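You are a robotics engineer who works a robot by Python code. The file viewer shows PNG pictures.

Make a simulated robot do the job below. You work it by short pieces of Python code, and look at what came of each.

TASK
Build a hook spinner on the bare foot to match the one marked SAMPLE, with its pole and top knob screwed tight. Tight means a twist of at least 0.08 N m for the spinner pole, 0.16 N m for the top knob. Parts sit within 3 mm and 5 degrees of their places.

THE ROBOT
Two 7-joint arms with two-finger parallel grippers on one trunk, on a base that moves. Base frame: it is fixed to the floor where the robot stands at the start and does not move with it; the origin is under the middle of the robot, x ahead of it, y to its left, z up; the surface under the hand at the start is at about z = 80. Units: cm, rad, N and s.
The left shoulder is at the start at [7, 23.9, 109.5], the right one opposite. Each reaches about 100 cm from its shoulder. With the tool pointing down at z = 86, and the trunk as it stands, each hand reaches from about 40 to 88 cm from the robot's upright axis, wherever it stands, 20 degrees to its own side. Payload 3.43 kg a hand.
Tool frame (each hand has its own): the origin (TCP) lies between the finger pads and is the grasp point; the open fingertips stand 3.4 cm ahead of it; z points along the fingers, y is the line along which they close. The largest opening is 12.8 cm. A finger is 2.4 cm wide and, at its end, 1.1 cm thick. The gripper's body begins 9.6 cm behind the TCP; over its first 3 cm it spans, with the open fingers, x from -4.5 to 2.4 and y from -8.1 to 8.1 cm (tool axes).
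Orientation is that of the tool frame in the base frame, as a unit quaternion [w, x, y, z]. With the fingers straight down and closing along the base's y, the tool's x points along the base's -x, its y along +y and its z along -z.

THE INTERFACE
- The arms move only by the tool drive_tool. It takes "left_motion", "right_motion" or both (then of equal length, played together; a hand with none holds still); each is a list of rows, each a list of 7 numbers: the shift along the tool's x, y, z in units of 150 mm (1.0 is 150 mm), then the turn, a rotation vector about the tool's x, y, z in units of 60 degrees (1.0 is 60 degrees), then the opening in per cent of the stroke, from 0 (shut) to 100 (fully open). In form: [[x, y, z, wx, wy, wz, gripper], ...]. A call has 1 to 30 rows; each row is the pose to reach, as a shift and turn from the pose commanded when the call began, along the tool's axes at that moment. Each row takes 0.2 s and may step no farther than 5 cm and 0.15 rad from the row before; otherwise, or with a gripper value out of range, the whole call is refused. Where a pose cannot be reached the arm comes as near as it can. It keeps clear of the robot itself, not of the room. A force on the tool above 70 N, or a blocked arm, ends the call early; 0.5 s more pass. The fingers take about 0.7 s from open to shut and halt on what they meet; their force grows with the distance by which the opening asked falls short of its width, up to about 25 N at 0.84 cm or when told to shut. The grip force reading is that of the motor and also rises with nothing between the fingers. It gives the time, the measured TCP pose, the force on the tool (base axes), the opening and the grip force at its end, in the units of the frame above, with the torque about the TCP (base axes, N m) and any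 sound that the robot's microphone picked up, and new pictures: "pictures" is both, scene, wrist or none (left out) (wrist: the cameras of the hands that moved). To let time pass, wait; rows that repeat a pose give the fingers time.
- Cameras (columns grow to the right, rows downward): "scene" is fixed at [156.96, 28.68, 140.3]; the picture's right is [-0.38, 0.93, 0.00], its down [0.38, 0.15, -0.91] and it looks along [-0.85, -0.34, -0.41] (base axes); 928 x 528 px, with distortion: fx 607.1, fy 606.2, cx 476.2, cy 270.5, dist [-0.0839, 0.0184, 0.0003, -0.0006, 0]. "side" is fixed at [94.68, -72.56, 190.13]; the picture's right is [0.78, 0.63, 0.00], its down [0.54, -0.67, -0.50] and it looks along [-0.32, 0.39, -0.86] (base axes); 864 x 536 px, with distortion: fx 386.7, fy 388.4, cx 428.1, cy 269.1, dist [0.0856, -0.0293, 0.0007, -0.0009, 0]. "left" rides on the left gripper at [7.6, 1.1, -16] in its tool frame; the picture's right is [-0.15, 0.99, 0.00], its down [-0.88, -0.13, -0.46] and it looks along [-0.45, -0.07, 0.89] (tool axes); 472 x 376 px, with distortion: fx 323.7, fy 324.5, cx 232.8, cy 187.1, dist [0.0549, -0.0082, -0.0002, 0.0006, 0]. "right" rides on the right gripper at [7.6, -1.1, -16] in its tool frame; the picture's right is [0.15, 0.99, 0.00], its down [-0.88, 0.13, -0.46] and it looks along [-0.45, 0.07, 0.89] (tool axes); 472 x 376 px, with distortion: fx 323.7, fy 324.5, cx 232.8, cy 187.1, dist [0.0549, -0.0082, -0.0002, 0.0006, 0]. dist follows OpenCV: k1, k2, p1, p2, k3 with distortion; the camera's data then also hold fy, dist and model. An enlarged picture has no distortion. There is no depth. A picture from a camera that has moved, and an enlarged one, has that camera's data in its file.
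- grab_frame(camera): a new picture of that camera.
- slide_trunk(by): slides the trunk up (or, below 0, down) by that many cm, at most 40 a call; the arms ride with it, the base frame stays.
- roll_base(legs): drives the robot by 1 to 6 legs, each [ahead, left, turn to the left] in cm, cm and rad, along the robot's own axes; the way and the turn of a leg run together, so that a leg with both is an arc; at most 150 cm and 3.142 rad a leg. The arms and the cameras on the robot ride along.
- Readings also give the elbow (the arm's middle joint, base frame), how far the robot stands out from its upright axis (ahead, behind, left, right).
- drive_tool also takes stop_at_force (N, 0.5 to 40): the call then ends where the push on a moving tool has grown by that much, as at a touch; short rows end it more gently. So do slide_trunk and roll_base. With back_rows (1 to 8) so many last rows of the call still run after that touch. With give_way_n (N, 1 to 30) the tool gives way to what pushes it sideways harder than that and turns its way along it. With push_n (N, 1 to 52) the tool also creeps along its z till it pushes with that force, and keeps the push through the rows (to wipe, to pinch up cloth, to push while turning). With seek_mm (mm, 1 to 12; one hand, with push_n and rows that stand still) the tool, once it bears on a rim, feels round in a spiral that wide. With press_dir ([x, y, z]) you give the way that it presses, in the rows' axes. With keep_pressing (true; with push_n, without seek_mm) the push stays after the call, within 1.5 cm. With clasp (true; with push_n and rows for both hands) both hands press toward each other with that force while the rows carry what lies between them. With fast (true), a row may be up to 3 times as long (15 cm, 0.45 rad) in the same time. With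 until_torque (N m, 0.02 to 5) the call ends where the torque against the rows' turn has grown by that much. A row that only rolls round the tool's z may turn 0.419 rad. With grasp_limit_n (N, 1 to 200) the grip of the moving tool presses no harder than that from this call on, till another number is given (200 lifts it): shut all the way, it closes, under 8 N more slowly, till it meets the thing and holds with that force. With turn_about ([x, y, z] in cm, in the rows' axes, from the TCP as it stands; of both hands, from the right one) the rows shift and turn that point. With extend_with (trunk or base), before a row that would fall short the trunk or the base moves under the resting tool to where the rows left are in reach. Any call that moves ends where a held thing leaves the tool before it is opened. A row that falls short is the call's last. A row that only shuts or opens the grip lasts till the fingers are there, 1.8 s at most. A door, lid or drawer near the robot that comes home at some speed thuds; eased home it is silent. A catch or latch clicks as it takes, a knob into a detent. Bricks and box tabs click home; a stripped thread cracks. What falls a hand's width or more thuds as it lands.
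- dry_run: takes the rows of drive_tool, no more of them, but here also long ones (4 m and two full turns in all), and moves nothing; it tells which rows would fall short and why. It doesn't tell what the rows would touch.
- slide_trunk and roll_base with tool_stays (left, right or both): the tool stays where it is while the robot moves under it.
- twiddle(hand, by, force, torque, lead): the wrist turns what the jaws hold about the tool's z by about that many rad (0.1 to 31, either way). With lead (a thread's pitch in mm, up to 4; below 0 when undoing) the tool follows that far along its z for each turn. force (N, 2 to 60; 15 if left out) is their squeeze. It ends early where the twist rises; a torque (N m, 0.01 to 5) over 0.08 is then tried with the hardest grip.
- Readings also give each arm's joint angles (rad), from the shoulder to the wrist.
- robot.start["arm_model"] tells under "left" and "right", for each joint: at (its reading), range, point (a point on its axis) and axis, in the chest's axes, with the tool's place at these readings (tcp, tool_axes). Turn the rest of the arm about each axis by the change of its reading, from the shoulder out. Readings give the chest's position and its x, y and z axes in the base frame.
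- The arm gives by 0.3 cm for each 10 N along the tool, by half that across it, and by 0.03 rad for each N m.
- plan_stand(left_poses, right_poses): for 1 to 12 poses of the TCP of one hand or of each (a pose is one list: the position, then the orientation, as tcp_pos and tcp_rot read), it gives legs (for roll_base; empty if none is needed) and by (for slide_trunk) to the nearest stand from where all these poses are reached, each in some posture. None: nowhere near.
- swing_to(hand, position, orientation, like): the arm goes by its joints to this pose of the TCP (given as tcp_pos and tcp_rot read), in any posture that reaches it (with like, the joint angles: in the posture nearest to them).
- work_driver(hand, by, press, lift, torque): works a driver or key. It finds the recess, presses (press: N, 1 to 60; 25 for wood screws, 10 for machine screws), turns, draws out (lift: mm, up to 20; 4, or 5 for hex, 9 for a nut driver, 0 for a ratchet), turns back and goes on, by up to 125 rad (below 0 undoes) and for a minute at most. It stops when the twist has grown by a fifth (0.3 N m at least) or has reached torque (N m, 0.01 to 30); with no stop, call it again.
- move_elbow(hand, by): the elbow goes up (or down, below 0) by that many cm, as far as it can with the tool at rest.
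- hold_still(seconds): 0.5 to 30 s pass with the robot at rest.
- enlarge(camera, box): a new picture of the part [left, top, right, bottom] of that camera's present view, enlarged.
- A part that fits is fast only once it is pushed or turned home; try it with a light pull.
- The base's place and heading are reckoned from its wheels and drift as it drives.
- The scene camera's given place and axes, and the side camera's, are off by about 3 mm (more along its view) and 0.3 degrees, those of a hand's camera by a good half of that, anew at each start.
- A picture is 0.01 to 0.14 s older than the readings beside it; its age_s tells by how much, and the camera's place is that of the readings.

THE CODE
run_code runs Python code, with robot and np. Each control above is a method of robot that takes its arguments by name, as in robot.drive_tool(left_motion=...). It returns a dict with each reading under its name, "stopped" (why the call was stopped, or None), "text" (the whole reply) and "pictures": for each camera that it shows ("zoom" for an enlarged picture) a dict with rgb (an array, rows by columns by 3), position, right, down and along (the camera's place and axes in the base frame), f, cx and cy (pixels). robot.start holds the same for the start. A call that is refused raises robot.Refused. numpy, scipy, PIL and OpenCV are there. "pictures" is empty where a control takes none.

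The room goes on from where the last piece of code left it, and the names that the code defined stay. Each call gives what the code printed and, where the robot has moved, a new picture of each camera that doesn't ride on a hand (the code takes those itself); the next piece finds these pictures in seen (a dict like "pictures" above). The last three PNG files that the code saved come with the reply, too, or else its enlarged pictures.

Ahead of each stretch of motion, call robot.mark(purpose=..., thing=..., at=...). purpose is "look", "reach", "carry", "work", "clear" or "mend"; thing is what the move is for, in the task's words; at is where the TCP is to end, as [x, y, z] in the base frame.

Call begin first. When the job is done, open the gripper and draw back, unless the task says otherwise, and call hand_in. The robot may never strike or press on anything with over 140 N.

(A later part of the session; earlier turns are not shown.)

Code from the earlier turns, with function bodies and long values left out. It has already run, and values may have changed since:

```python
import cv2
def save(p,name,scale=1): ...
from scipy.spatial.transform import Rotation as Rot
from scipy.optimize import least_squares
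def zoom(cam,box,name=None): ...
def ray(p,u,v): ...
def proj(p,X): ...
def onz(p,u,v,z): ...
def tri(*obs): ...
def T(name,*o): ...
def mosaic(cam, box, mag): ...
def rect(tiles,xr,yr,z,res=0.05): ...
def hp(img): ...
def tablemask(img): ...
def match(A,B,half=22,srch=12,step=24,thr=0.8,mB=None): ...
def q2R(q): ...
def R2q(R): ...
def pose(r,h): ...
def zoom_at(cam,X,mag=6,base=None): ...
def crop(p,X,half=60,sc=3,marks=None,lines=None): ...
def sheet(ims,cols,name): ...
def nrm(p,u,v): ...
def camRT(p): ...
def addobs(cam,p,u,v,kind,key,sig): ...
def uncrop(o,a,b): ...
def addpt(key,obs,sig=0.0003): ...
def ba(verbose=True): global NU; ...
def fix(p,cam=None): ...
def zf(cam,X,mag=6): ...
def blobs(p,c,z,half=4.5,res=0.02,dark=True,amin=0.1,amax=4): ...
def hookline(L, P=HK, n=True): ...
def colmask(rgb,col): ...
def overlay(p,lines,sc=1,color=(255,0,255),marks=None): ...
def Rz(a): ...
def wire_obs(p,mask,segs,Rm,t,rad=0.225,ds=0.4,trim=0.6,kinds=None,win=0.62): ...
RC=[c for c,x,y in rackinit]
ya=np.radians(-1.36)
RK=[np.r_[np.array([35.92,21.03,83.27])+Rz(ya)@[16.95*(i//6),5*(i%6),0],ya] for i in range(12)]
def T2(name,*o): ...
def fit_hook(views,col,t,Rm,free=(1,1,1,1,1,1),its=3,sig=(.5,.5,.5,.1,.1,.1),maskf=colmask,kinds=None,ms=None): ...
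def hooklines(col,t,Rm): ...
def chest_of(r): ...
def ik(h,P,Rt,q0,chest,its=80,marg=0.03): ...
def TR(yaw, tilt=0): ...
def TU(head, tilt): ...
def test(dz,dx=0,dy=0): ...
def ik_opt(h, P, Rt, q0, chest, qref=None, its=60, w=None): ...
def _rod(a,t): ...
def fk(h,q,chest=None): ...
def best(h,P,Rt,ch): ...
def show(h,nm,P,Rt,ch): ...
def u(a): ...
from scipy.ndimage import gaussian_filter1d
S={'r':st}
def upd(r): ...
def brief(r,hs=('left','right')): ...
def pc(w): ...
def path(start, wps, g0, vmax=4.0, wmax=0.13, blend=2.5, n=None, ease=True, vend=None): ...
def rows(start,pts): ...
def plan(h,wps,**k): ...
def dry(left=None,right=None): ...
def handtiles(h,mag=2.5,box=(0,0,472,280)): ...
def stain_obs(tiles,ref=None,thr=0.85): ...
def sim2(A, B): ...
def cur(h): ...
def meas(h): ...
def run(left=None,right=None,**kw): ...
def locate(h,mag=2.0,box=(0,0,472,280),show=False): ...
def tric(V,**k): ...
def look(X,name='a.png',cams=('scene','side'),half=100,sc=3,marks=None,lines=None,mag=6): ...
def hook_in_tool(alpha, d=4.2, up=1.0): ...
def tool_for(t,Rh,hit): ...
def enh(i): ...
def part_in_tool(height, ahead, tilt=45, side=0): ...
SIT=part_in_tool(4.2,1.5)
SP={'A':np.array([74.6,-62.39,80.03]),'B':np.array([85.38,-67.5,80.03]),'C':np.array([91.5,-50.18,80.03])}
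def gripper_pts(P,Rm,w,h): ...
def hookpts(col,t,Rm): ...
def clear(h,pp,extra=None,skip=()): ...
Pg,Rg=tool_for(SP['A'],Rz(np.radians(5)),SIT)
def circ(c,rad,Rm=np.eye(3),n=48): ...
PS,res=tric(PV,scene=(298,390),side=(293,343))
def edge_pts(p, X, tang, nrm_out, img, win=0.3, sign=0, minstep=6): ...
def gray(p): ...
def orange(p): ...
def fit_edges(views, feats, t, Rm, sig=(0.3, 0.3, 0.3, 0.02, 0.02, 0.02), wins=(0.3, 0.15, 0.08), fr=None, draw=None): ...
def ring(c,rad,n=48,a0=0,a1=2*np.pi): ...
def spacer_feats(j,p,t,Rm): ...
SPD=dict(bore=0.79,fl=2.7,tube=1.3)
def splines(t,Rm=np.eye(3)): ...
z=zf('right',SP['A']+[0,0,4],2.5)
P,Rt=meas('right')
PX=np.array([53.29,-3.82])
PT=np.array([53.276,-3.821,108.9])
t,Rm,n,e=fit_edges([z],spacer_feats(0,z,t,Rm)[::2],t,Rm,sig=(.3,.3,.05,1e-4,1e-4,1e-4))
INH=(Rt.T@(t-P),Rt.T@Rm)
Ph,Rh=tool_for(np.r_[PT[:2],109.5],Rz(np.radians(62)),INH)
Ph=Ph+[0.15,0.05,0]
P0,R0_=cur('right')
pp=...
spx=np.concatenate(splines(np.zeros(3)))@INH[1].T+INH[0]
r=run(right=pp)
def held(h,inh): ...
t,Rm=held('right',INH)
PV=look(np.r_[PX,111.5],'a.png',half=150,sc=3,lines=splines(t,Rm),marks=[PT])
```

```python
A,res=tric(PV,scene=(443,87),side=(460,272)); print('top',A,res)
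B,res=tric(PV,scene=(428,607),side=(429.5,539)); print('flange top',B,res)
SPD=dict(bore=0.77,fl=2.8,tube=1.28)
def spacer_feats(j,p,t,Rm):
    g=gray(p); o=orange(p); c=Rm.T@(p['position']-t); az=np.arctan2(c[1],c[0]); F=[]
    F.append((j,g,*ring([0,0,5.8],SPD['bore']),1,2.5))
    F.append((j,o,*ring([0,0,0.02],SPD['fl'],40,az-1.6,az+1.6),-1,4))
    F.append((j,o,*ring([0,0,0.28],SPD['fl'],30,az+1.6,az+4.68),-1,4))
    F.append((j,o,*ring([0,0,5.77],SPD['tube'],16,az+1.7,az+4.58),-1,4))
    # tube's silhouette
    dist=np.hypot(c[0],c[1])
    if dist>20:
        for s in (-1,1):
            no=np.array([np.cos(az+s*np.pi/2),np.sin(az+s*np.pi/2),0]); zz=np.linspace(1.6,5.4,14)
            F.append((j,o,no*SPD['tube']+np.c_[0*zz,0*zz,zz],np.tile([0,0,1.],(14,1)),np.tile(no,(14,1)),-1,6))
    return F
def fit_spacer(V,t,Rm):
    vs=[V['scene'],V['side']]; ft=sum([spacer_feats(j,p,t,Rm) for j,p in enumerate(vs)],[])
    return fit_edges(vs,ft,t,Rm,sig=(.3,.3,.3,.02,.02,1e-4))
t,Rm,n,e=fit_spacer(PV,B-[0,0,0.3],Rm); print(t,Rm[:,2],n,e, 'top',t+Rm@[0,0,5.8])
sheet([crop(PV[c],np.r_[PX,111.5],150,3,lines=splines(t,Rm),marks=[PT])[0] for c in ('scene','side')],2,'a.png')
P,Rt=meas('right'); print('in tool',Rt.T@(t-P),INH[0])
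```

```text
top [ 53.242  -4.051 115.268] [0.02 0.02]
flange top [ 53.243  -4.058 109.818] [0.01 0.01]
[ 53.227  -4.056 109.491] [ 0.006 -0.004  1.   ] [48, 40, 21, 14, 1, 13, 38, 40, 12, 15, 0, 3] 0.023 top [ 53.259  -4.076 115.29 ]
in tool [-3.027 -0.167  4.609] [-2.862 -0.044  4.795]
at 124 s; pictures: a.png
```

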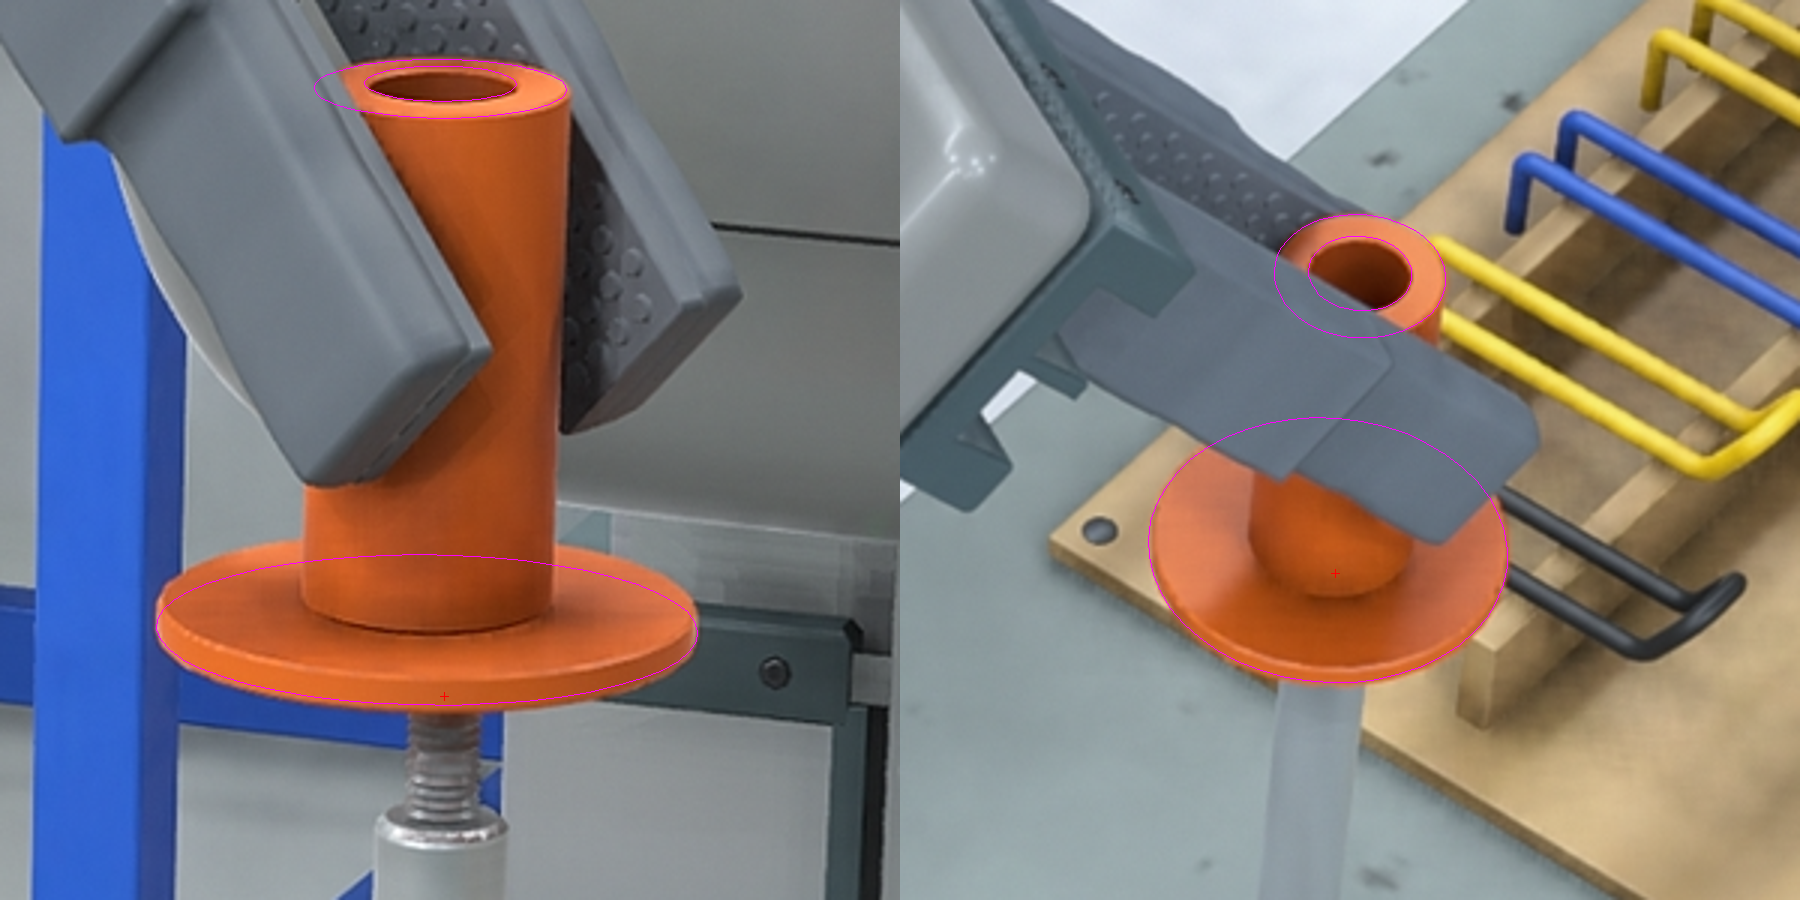

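```python
P0,R0_=cur('right'); t=np.array([53.24,-4.06,109.5]); P1=P0+np.r_[PT[:2]-t[:2],0]
ds=[0.4,1.2,1.8,2.3,3,4,6,8.5,11,13.5,16,18.5,21,23,24.8,25.8,26.3,26.6,26.8]
pp=[(P1+[0,0,-d],R0_,0) for d in ds]; dry(right=pp)
robot.mark(purpose='carry',thing='spacer',at=(P1+[0,0,-26.5]).tolist())
r=run(right=pp,stop_at_force=7); brief(r,['right'])
t,Rm=held('right',(np.array([-2.98,-0.1,4.55]),INH[1])); print(t)
PV=look(t+[0,0,2],'a.png',half=150,sc=3,lines=splines(t,Rm))
```

```text
every row is in reach
right meas-cmd [ 0.07 -0.03  0.13] [ 0.16 -0.03 -0.25]
t 135.9 stopped: None chest z 120.5
right [52.94, -4.78, 88.25] [-0.197, 0.794, 0.473, 0.328] F [-0.8, -0.4, 6.4] T [-0.07, 0.1, 0.02] w 2.49 gf 11.8 q [1.484, 0.511, -1.96, 2.21, -2.62, 0.756, 1.091] el [47.44, -51.61, 116.13]
[53.367 -3.751 82.925]
at 136 s; pictures: scene, side, a.png
```

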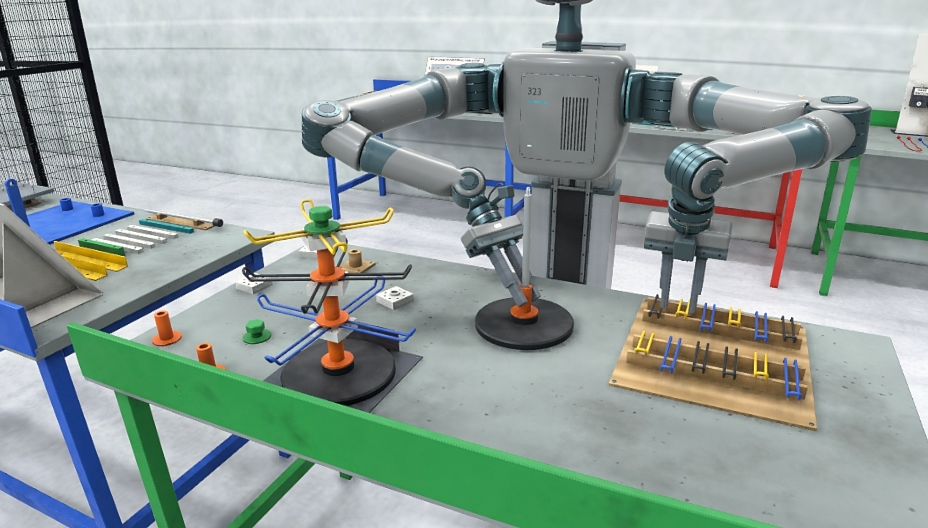

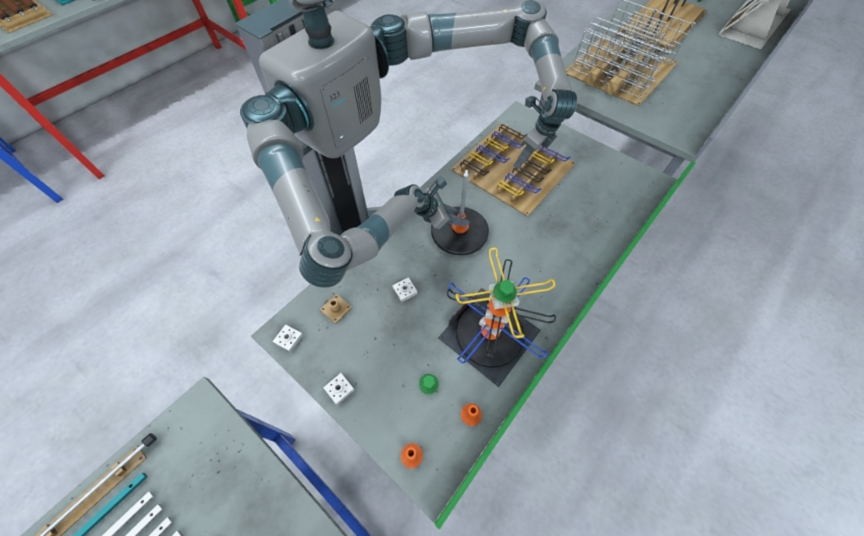

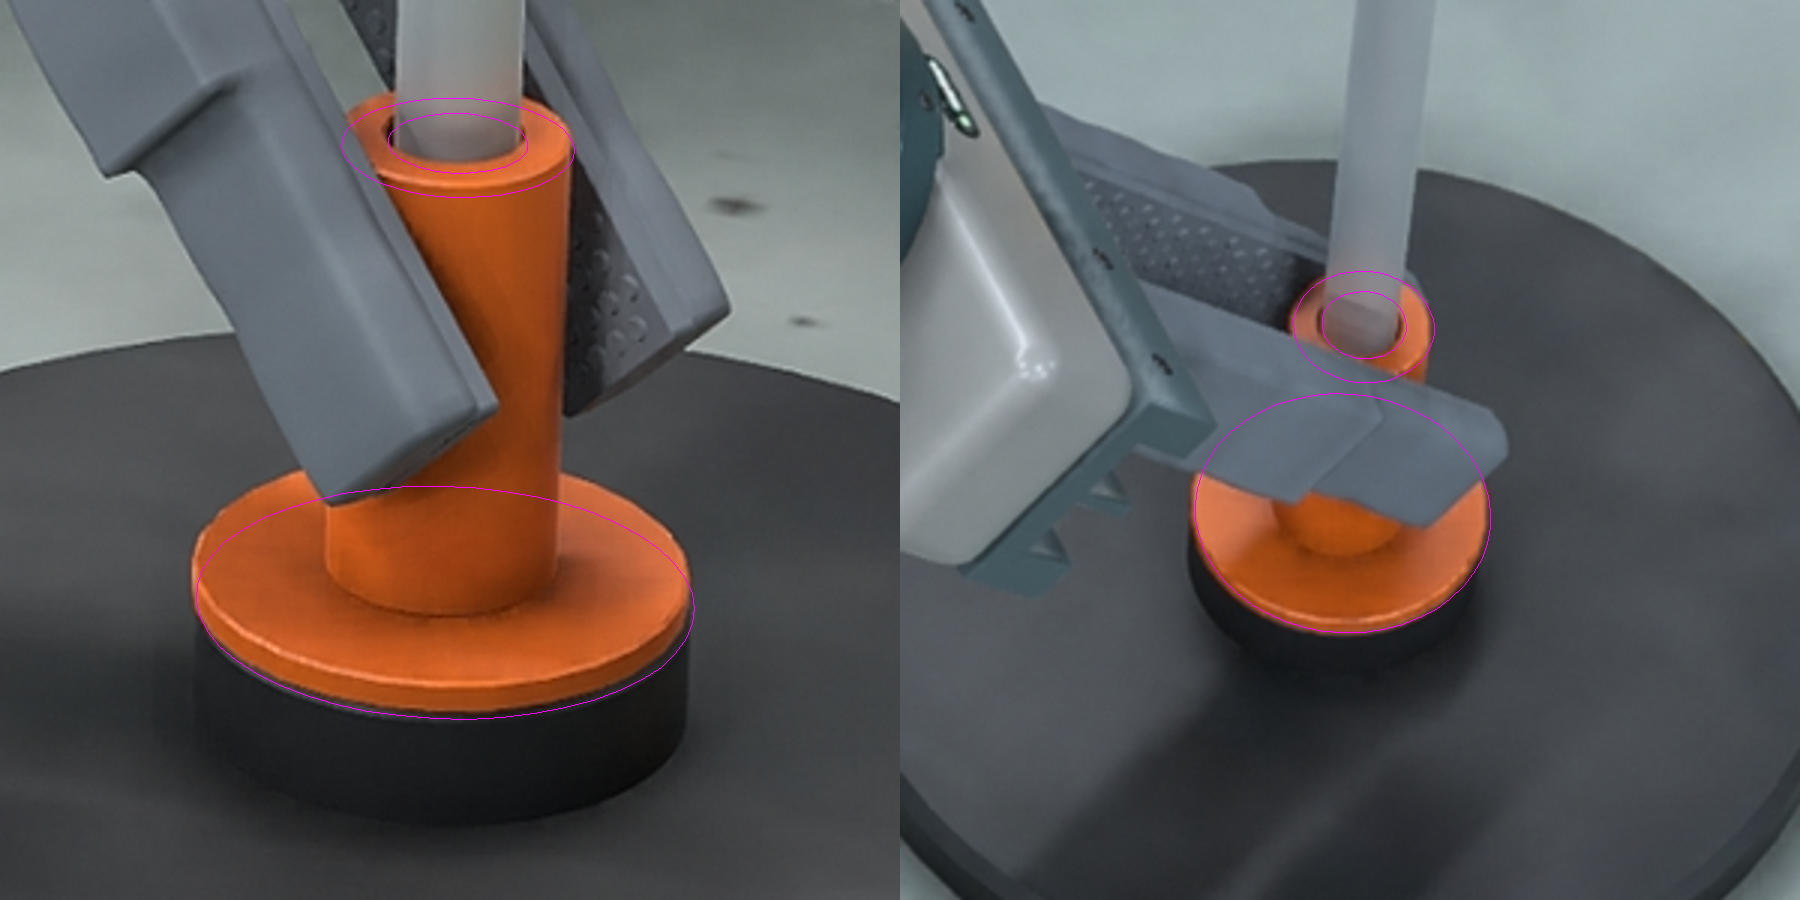

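```python
ch=chest_of(S['r'])
for zt,al in ((90.87,15),(99.07,10),(107.27,5)):
    print('z',zt)
    hit=hook_in_tool(al)
    for a in (-66.5,-52,-42,-25,155,178.6,203.5,228,245,255,268.6):
        P,Rt=tool_for(np.r_[PX+2.047*u(a),zt+1],Rz(np.radians(a)),hit); show('left','a%d'%a,P,Rt,ch)
for i in (0,1,2,3,4,5,10,11):
    P,Rt=tool_for(RK[i][:3],Rz(ya),hook_in_tool(15 if RC[i]=='B' else 8)); show('left','rack%d'%i,P,Rt,ch)
```

```text
z 90.87
a-66 [ 1.61  0.13 -1.72  1.6  -1.46  1.68 -2.83] err 0.0 marg 0.17 j7 [ 52.  17. 122.]
a-52 [ 1.61  0.15 -1.72  1.54 -1.41  1.66 -2.67] err 0.0 marg 0.33 j7 [ 52.  18. 122.]
a-42 [ 1.6   0.17 -1.71  1.51 -1.39  1.66 -2.55] err 0.0 marg 0.35 j6 [ 52.  19. 121.]
a-25 [ 1.57  0.23 -1.66  1.48 -1.38  1.66 -2.33] err 0.0 marg 0.35 j6 [ 51.  21. 120.]
a155 [ 1.45  0.56 -1.56  2.39 -1.93  1.56  1.38] err 0.0 marg 0.13 j4 [ 47.  35. 116.]
a178 [ 1.5   0.41 -1.61  2.35 -1.92  1.66  1.9 ] err 0.0 marg 0.16 j4 [ 49.  29. 117.]
a203 [ 1.58  0.27 -1.69  2.23 -1.82  1.66  2.37] err 0.0 marg 0.28 j4 [ 51.  23. 121.]
a228 [ 1.61  0.18 -1.72  2.06 -1.71  1.67  2.72] err 0.0 marg 0.28 j7 [ 52.  19. 122.]
a245 [ 1.62  0.14 -1.72  1.93 -1.63  1.67  2.92] err 0.0 marg 0.08 j7 [ 52.  18. 122.]
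a255 [ 1.39  0.13 -1.46  1.85 -1.76  1.96  3.  ] err 0.1 marg 0.00 j7 [ 51.  17. 113.]
a268 [ 1.61  0.11 -1.71  1.81 -1.57  1.7  -3.  ] err 2.0 marg 0.00 j7 [ 52.  17. 122.]
z 99.07
a-66 [ 1.72  0.18 -1.63  1.67 -1.37  1.69 -2.82] err 0.0 marg 0.18 j7 [ 51.  20. 127.]
a-52 [ 1.74  0.2  -1.67  1.62 -1.33  1.66 -2.65] err 0.0 marg 0.35 j6 [ 51.  20. 127.]
a-42 [ 1.73  0.22 -1.66  1.59 -1.31  1.66 -2.52] err 0.0 marg 0.35 j6 [ 51.  21. 127.]
a-25 [ 1.71  0.27 -1.64  1.57 -1.3   1.66 -2.28] err 0.0 marg 0.35 j6 [ 51.  23. 126.]
a155 [ 1.59  0.54 -1.43  2.31 -1.62  1.63  1.33] err 0.0 marg 0.20 j4 [ 47.  34. 122.]
a178 [ 1.65  0.42 -1.49  2.28 -1.61  1.66  1.83] err 0.0 marg 0.23 j4 [ 49.  30. 124.]
a203 [ 1.7   0.31 -1.56  2.19 -1.57  1.66  2.28] err 0.0 marg 0.33 j4 [ 50.  25. 126.]
a228 [ 1.74  0.23 -1.6   2.05 -1.51  1.66  2.64] err 0.0 marg 0.35 j6 [ 51.  22. 127.]
a245 [ 2.27  0.   -2.22  1.94 -1.07  1.    2.66] err 0.0 marg 0.34 j7 [ 43.  12. 146.]
a255 [ 2.29 -0.04 -2.28  1.88 -0.96  0.98  2.72] err 0.0 marg 0.28 j7 [ 42.  11. 147.]
a268 [ 2.31 -0.09 -2.35  1.8  -0.82  0.96  2.81] err 0.0 marg 0.19 j7 [ 42.   9. 147.]
z 107.27
a-66 [ 1.83  0.23 -1.54  1.68 -1.29  1.71 -2.83] err 0.0 marg 0.17 j7 [ 50.  21. 131.]
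a-52 [ 1.87  0.24 -1.61  1.64 -1.24  1.66 -2.65] err 0.0 marg 0.35 j7 [ 49.  22. 133.]
a-42 [ 1.87  0.26 -1.62  1.62 -1.23  1.66 -2.51] err 0.0 marg 0.35 j6 [ 49.  23. 133.]
a-25 [ 1.86  0.29 -1.61  1.6  -1.23  1.66 -2.27] err 0.0 marg 0.35 j6 [ 49.  24. 132.]
a155 [ 1.79  0.52 -1.4   2.18 -1.34  1.66  1.26] err 0.0 marg 0.33 j4 [ 47.  33. 129.]
a178 [ 1.81  0.43 -1.43  2.16 -1.34  1.66  1.73] err 0.0 marg 0.35 j6 [ 48.  30. 131.]
a203 [ 1.84  0.35 -1.47  2.09 -1.33  1.66  2.17] err 0.0 marg 0.35 j6 [ 49.  26. 132.]
a228 [ 1.86  0.28 -1.52  1.98 -1.31  1.65  2.55] err 0.0 marg 0.35 j6 [ 49.  24. 133.]
a245 [ 2.16  0.21 -1.89  1.9  -1.1   1.32  2.66] err 0.0 marg 0.35 j7 [ 45.  21. 143.]
a255 [ 2.33  0.11 -2.12  1.85 -0.9   1.14  2.66] err 0.0 marg 0.35 j7 [ 41.  17. 149.]
a268 [ 2.41  0.02 -2.27  1.78 -0.73  1.05  2.71] err 0.0 marg 0.29 j7 [ 39.  13. 151.]
rack0 [ 1.31  1.1  -1.65  2.33 -1.74  1.48 -1.92] err 0.0 marg 0.18 j4 [ 31.  52. 115.]
rack1 [ 1.32  1.22 -1.65  2.29 -1.72  1.46 -2.08] err 0.0 marg 0.22 j4 [ 26.  54. 116.]
rack2 [ 1.32  1.26 -1.64  2.15 -1.6   1.52 -2.28] err 0.0 marg 0.37 j4 [ 25.  55. 116.]
rack3 [ 1.34  1.4  -1.66  2.16 -1.69  1.43 -2.4 ] err 0.0 marg 0.35 j4 [ 19.  57. 118.]
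rack4 [ 1.34  1.4  -1.65  1.99 -1.59  1.52 -2.58] err 0.0 marg 0.42 j7 [ 19.  57. 118.]
rack5 [ 1.41  1.52 -1.73  1.97 -1.65  1.41 -2.71] err 0.0 marg 0.29 j7 [ 14.  58. 119.]
rack10 [ 1.41  1.12 -1.65  1.56 -1.58  1.47 -2.72] err 0.0 marg 0.28 j7 [ 30.  52. 117.]
rack11 [ 1.35  1.07 -1.56  1.33 -1.57  1.62 -2.9 ] err 0.0 marg 0.10 j7 [ 32.  51. 115.]
at 136 s; pictures: none, as the robot has not moved
```

```python
UIT=part_in_tool(0.3,3.4,45,side=-1.2)
HUB={'1':(np.array([53.655,-33.39,80.03]),24.05),'2':(np.array([59.41,-67.67,80.03]),-8.2),'3':(np.array([37.4,-66.77,80.03]),11.55)}
for z_ in (88.8,97,112):
    P,Rt=tool_for(np.r_[PX,z_],Rz(np.radians(114)),UIT); show('right','pole114 %d'%z_,P,Rt,ch); clear('right',[(P,Rt,pc(6))])
Pg,Rg=tool_for(HUB['1'][0],Rz(np.radians(114.05)),UIT); show('right','hub1',Pg,Rg,ch)
P0,R0_=cur('right'); hd=np.r_[u(62),0]
pp=[(P0,R0_,pc(4.2))]+path((P0,R0_),[(P0-hd*6+[0,0,2.2],R0_,pc(6)),(Pg+[0.5,2,7],Rg,pc(8.2)),(Pg+[0,0,3.5],Rg,pc(8.2)),(Pg,Rg,pc(8.0))],pc(4.2),vmax=3.6,blend=1.8)
clear('right',pp); dry(right=pp); print([p[0].round(1).tolist() for p in pp[:5]],[p[0].round(1).tolist() for p in pp[-5:]])
```

```text
pole114 88 [ 1.29  0.51 -1.48  1.75 -1.22  1.03 -0.93] err 0.0 marg 0.76 j4 [ 46. -51. 110.]
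clearance {'sample': (5.6, 0), 'pole': (3.0, 0)} lowest 89.1 rows 1
pole114 97 [ 1.39  0.52 -1.41  1.79 -1.15  1.1  -0.84] err 0.0 marg 0.72 j4 [ 47. -51. 114.]
clearance {'sample': (8.9, 0), 'pole': (3.0, 0)} lowest 97.3 rows 1
pole114 112 [ 1.59  0.49 -1.27  1.75 -0.99  1.26 -0.72] err 0.0 marg 0.75 j6 [ 48. -50. 122.]
clearance {'sample': (18.7, 0), 'pole': (4.4, 0)} lowest 112.3 rows 1
hub1 [ 1.18  0.98 -1.54  1.6  -0.97  1.21 -1.62] err 0.0 marg 0.80 j6 [ 34. -67. 111.]
clearance {'sample': (6.7, 10), 'pole': (2.1, 0)} lowest 80.33 rows 14
every row is in reach
[[52.9, -4.7, 88.1], [52.4, -5.6, 88.5], [51.3, -7.8, 89.4], [50.4, -10.8, 90.2], [50.9, -13.9, 90.4]] [[54.2, -30.0, 90.5], [54.6, -32.8, 89.8], [54.4, -34.4, 87.1], [54.3, -34.8, 84.6], [54.3, -34.8, 83.6]]
at 136 s; pictures: scene, side
```

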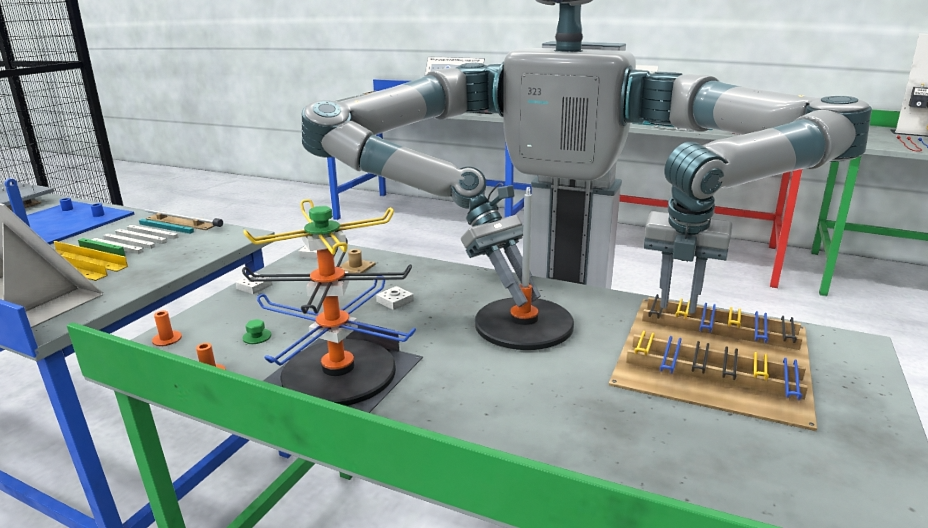

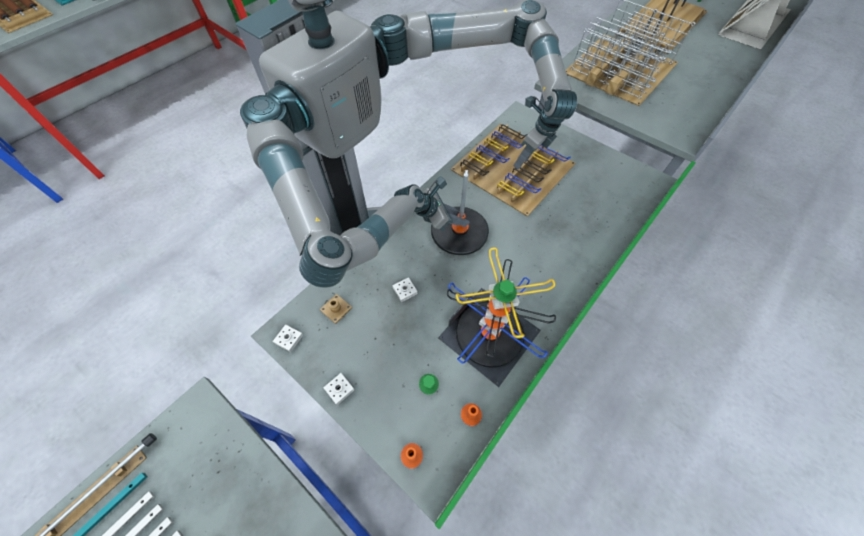

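```python
robot.mark(purpose='clear',thing='spacer',at=P0.tolist())
r=run(right=[(P0+[0,0,0.15],R0_,pc(4.2))])
robot.mark(purpose='reach',thing='hub',at=Pg.tolist())
r=run(right=pp[1:]); brief(r,['right'])
HOLES=np.array([np.r_[2.215*u(22.5+45*k),1.8] for k in range(8)])
def hublines(t,Rm):
    L=[circ(t+Rm@h_,0.29,Rm,16) for h_ in HOLES]+[circ(t+Rm@[0,0,2.4],0.76,Rm),circ(t+Rm@[0,0,2.4],1.15,Rm)]
    for z_ in (0,1.8): L.append(np.array([[2.9,2.9,z_],[2.9,-2.9,z_],[-2.9,-2.9,z_],[-2.9,2.9,z_],[2.9,2.9,z_]])@Rm.T+t)
    return L
z=zf('right',HUB['1'][0]+[0,0,1.8],2.2); overlay(z,hublines(HUB['1'][0],Rz(np.radians(114.05))),2).save('a.png')
PV=look(HUB['1'][0]+[0,0,1.5],'b.png',half=150,sc=3)
```

```text
right meas-cmd [-0.07 -0.05 -0.09] [ 0.16 -0.03 -0.25]
right meas-cmd [ 0.05 -0.18  0.03] [0.15 0.03 0.07]
t 141.7 stopped: None chest z 120.18
right [54.34, -34.99, 83.61] [-0.322, 0.502, 0.775, 0.209] F [0.4, -0.7, 5.4] T [0.09, 0.04, 0.01] w 8.15 gf 4.3 q [1.147, 0.991, -1.482, 1.618, -1.0, 1.229, -1.597] el [33.08, -67.01, 109.89]
at 142 s; pictures: scene, side, a.png, b.png
```

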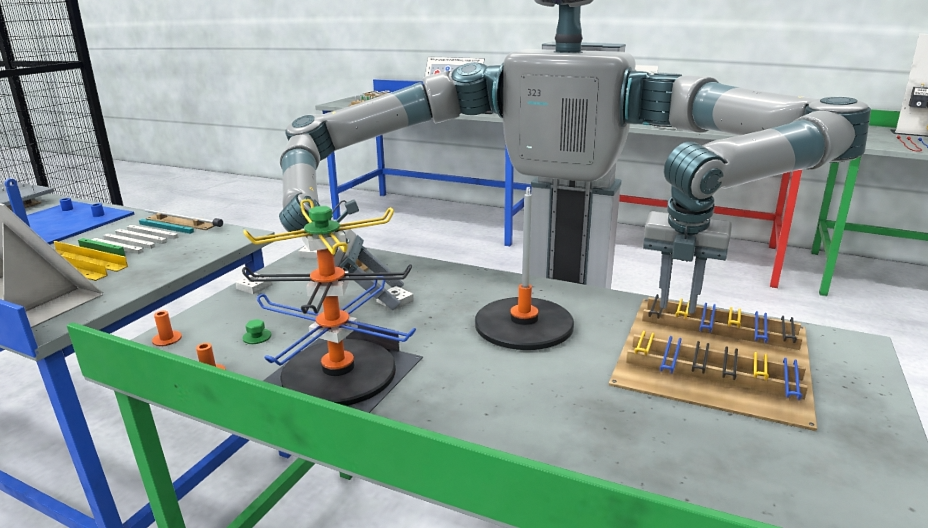

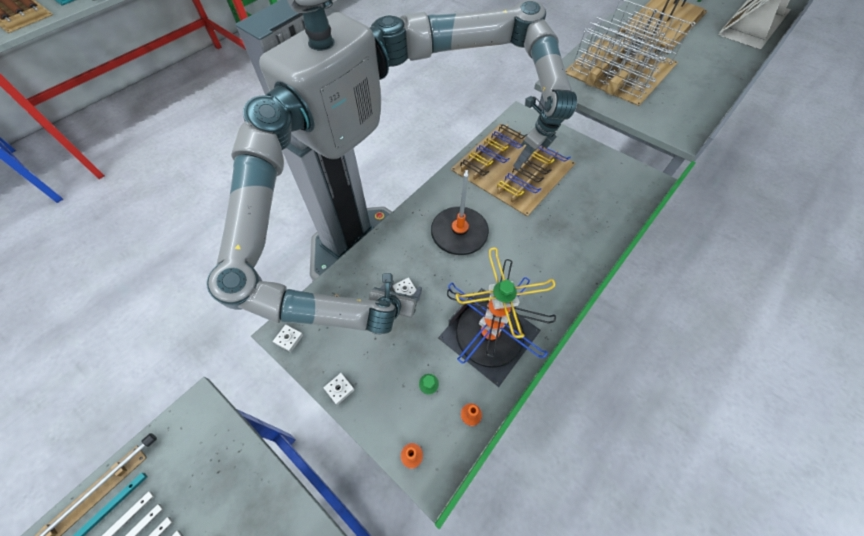

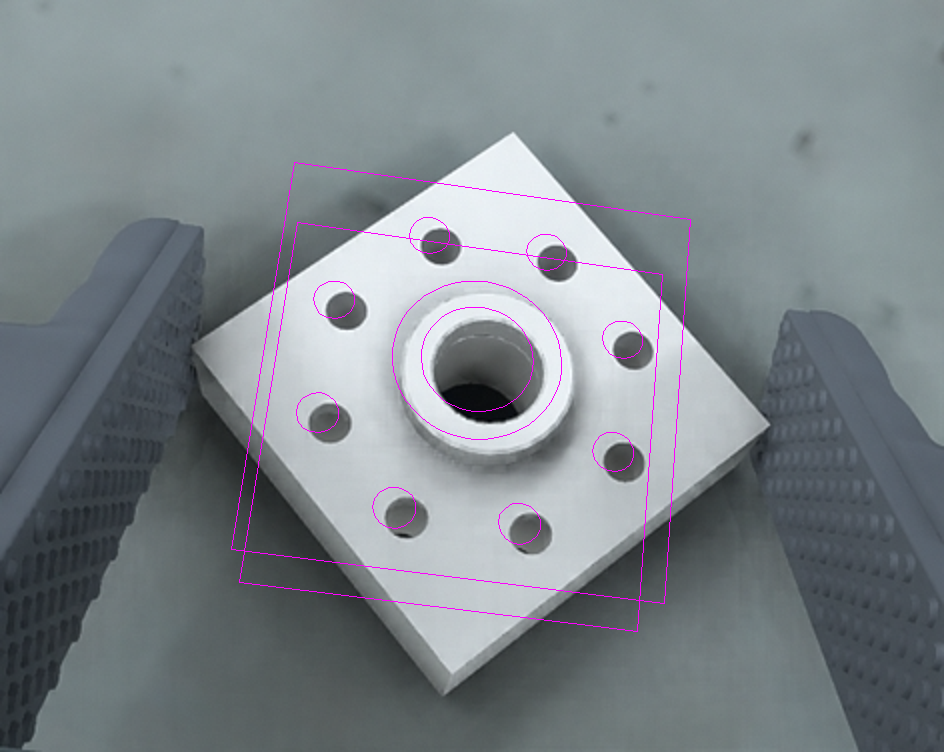

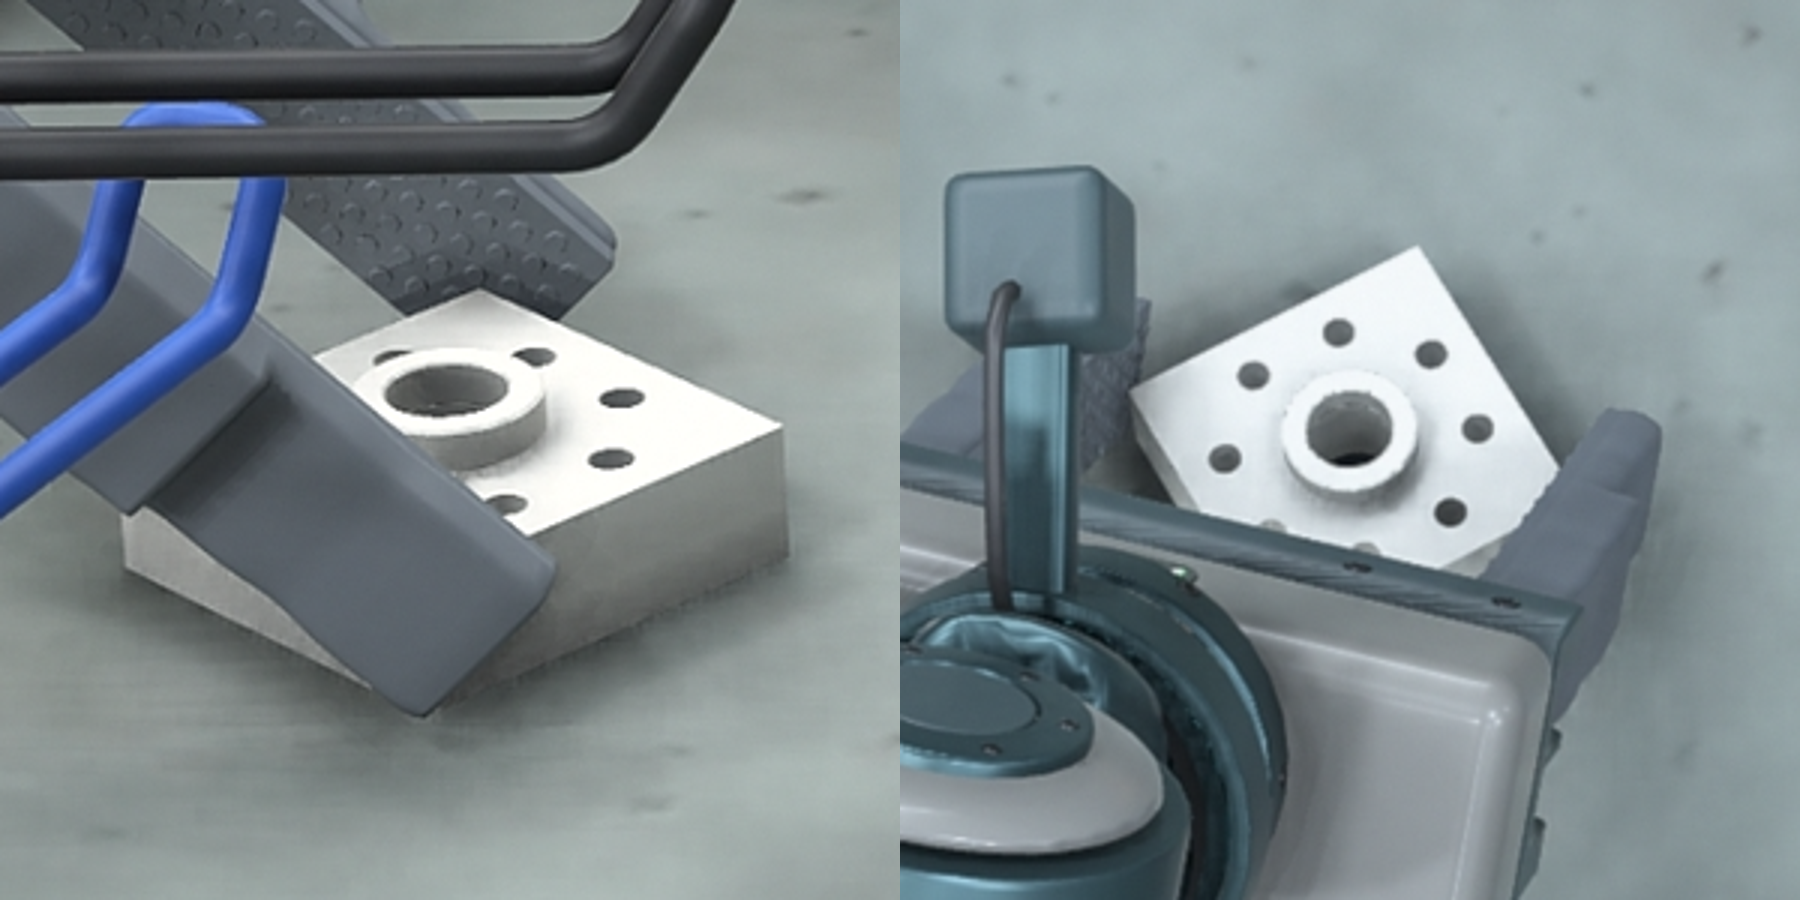

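```python
HUB['1']=(np.array([53.66,-33.39,80.03]),69.05)
P0,R0_=cur('right'); off=np.array([0.0,0.15,0])
pp=[(P0+[0,0,0.1],R0_,pc(9.6))]
for k,a in enumerate(np.linspace(114.05,69.05,8)[1:]):
    P,Rt=tool_for(HUB['1'][0]+off+[0,0,0.1 if k<6 else 0],Rz(np.radians(a)),UIT); pp.append((P,Rt,pc([9.8,9.8,9.6,9.2,8.8,8.2,7.4][k])))
pp.append((P,Rt,0))
clear('right',pp); dry(right=pp)
robot.mark(purpose='mend',thing='hub',at=P.tolist())
r=run(right=pp,grasp_limit_n=16); brief(r,['right'])
def hub_feats(j,p,t,Rm,holes=range(8),edges=True):
    g=gray(p); F=[]
    for k in holes: F.append((j,g,*ring(HOLES[k],0.288,16),1,4))
    F.append((j,g,*ring([0,0,2.4],0.765,32),1,4))
    return F
z=zf('right',HUB['1'][0]+[0,0,1.8],2.2); t,Rm=HUB['1'][0],Rz(np.radians(69.05))
t,Rm,n,e=fit_edges([z],hub_feats(0,z,t,Rm),t,Rm,sig=(.3,.3,.3,.01,.01,.05),wins=(0.28,0.2,0.1,0.06)); print(t,Rot.from_matrix(Rm).as_euler('ZYX',degrees=True),n,e)
overlay(z,hublines(t,Rm),2).save('a.png')
P,Rt=meas('right'); print('in tool',Rt.T@(t-P),UIT[0],np.degrees(Rot.from_matrix(UIT[1].T@Rt.T@Rm).as_rotvec()))
```

```text
clearance {'sample': (8.5, 0), 'pole': (26.1, 0)} lowest 80.33 rows 9
every row is in reach
right meas-cmd [-0.09 -0.02 -0.18] [-0.06  0.04 -0.22]
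t 146.6 stopped: None chest z 119.98
right [53.01, -34.71, 83.4] [-0.216, 0.762, 0.522, 0.315] F [-0.5, 0.0, 0.1] T [0.01, 0.0, 0.0] w 5.79 gf 15.2 q [1.119, 1.237, -1.607, 2.054, -1.473, 0.524, -0.635] el [24.26, -72.51, 112.6]
[ 53.661 -33.282  80.002] [68.882 -0.19  -0.179] [16, 16, 16, 16, 16, 16, 16, 16, 32] 0.003
in tool [-1.291  0.093  3.512] [-1.412  0.     3.612] [-0.198 -0.258  0.049]
at 147 s; pictures: scene, side, a.png
```

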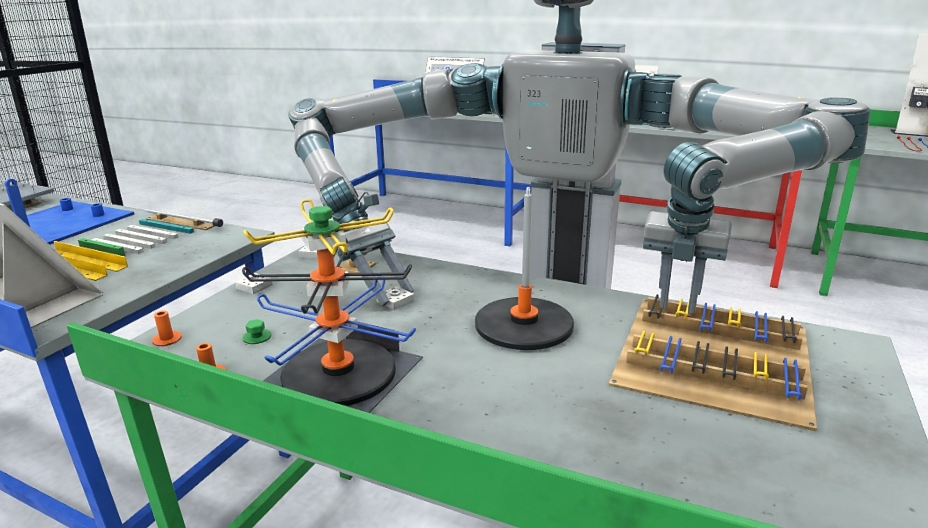

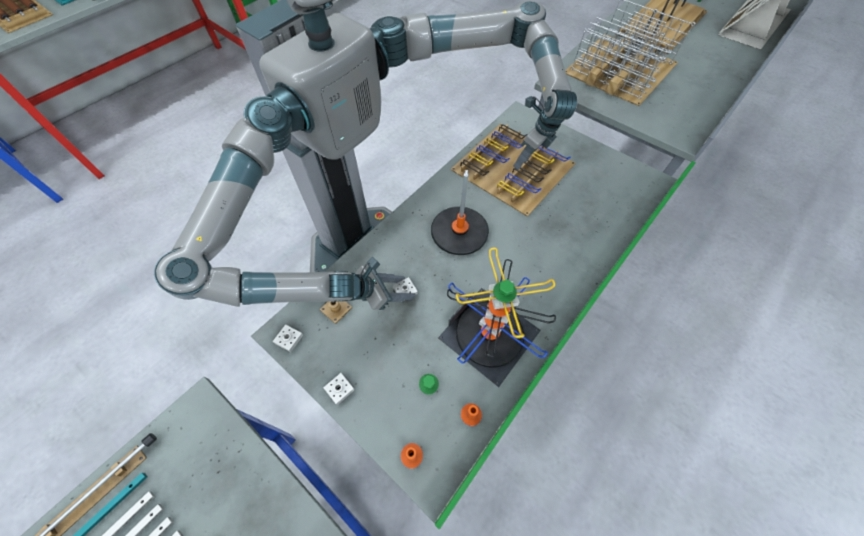

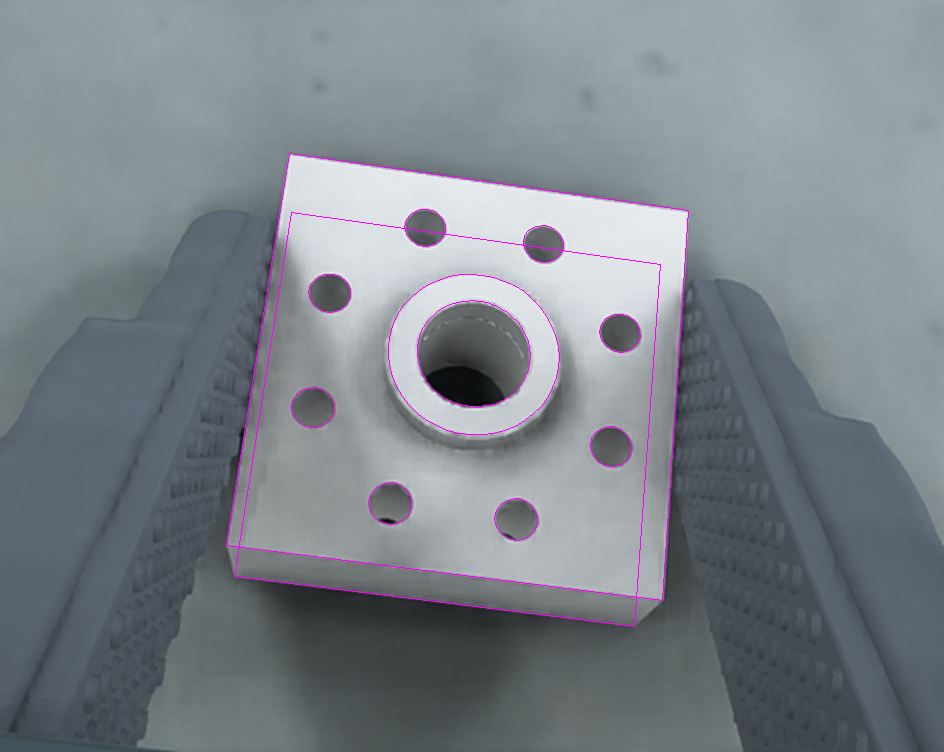

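```python
INH=(Rt.T@(t-P),UIT[1])
Ph,Rh=tool_for(np.r_[PT[:2],109.5],Rz(np.radians(114)),INH); Ph=Ph+[0.1,0.15,0]
P0,R0_=cur('right')
pp=plan('right',[(P0+[0,0.5,5],R0_,0),(Ph+[0,-11,0.5],TU(104,45),0),(Ph+[0,-5,2.6],Rh,0),(Ph+[0,0,2.4],Rh,0),(Ph,Rh,0)],vmax=3.6,blend=1.6)
hbx=np.concatenate(hublines(np.zeros(3),np.eye(3)))@INH[1].T+INH[0]
clear('right',pp,hbx); dry(right=pp)
print([p[0].round(1).tolist() for p in pp[-7:]])
robot.mark(purpose='carry',thing='hub',at=Ph.tolist())
r=run(right=pp); brief(r,['right'])
t,Rm=held('right',INH); print(t)
PV=look(np.r_[PX,110.5],'a.png',half=150,sc=3,lines=hublines(t,Rm),marks=[PT])
z=zf('right',t+[0,0,1.8],2.2); overlay(z,hublines(t,Rm),2,marks=[PT]).save('b.png')
```

```text
clearance {'sample': (9.9, 3), 'pole': (1.2, 15)} lowest 81.38 rows 16
every row is in reach
[[53.8, -18.5, 110.2], [53.9, -16.2, 112.9], [53.9, -13.2, 114.4], [53.9, -9.8, 115.3], [53.9, -6.5, 115.2], [53.9, -5.3, 113.8], [53.9, -5.1, 112.9]]
right meas-cmd [-0.16 -0.08 -0.1 ] [-0.13 -0.05 -0.07]
t 151.0 stopped: None chest z 119.99
right [53.77, -5.22, 112.8] [-0.32, 0.504, 0.775, 0.208] F [-1.8, -0.8, -0.9] T [-0.03, -0.03, -0.02] w 5.79 gf 14.9 q [1.607, 0.51, -1.356, 1.787, -0.979, 1.187, -0.744] el [48.03, -51.11, 122.43]
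[ 53.22   -3.754 109.4  ]
at 151 s; pictures: scene, side, a.png, b.png
```

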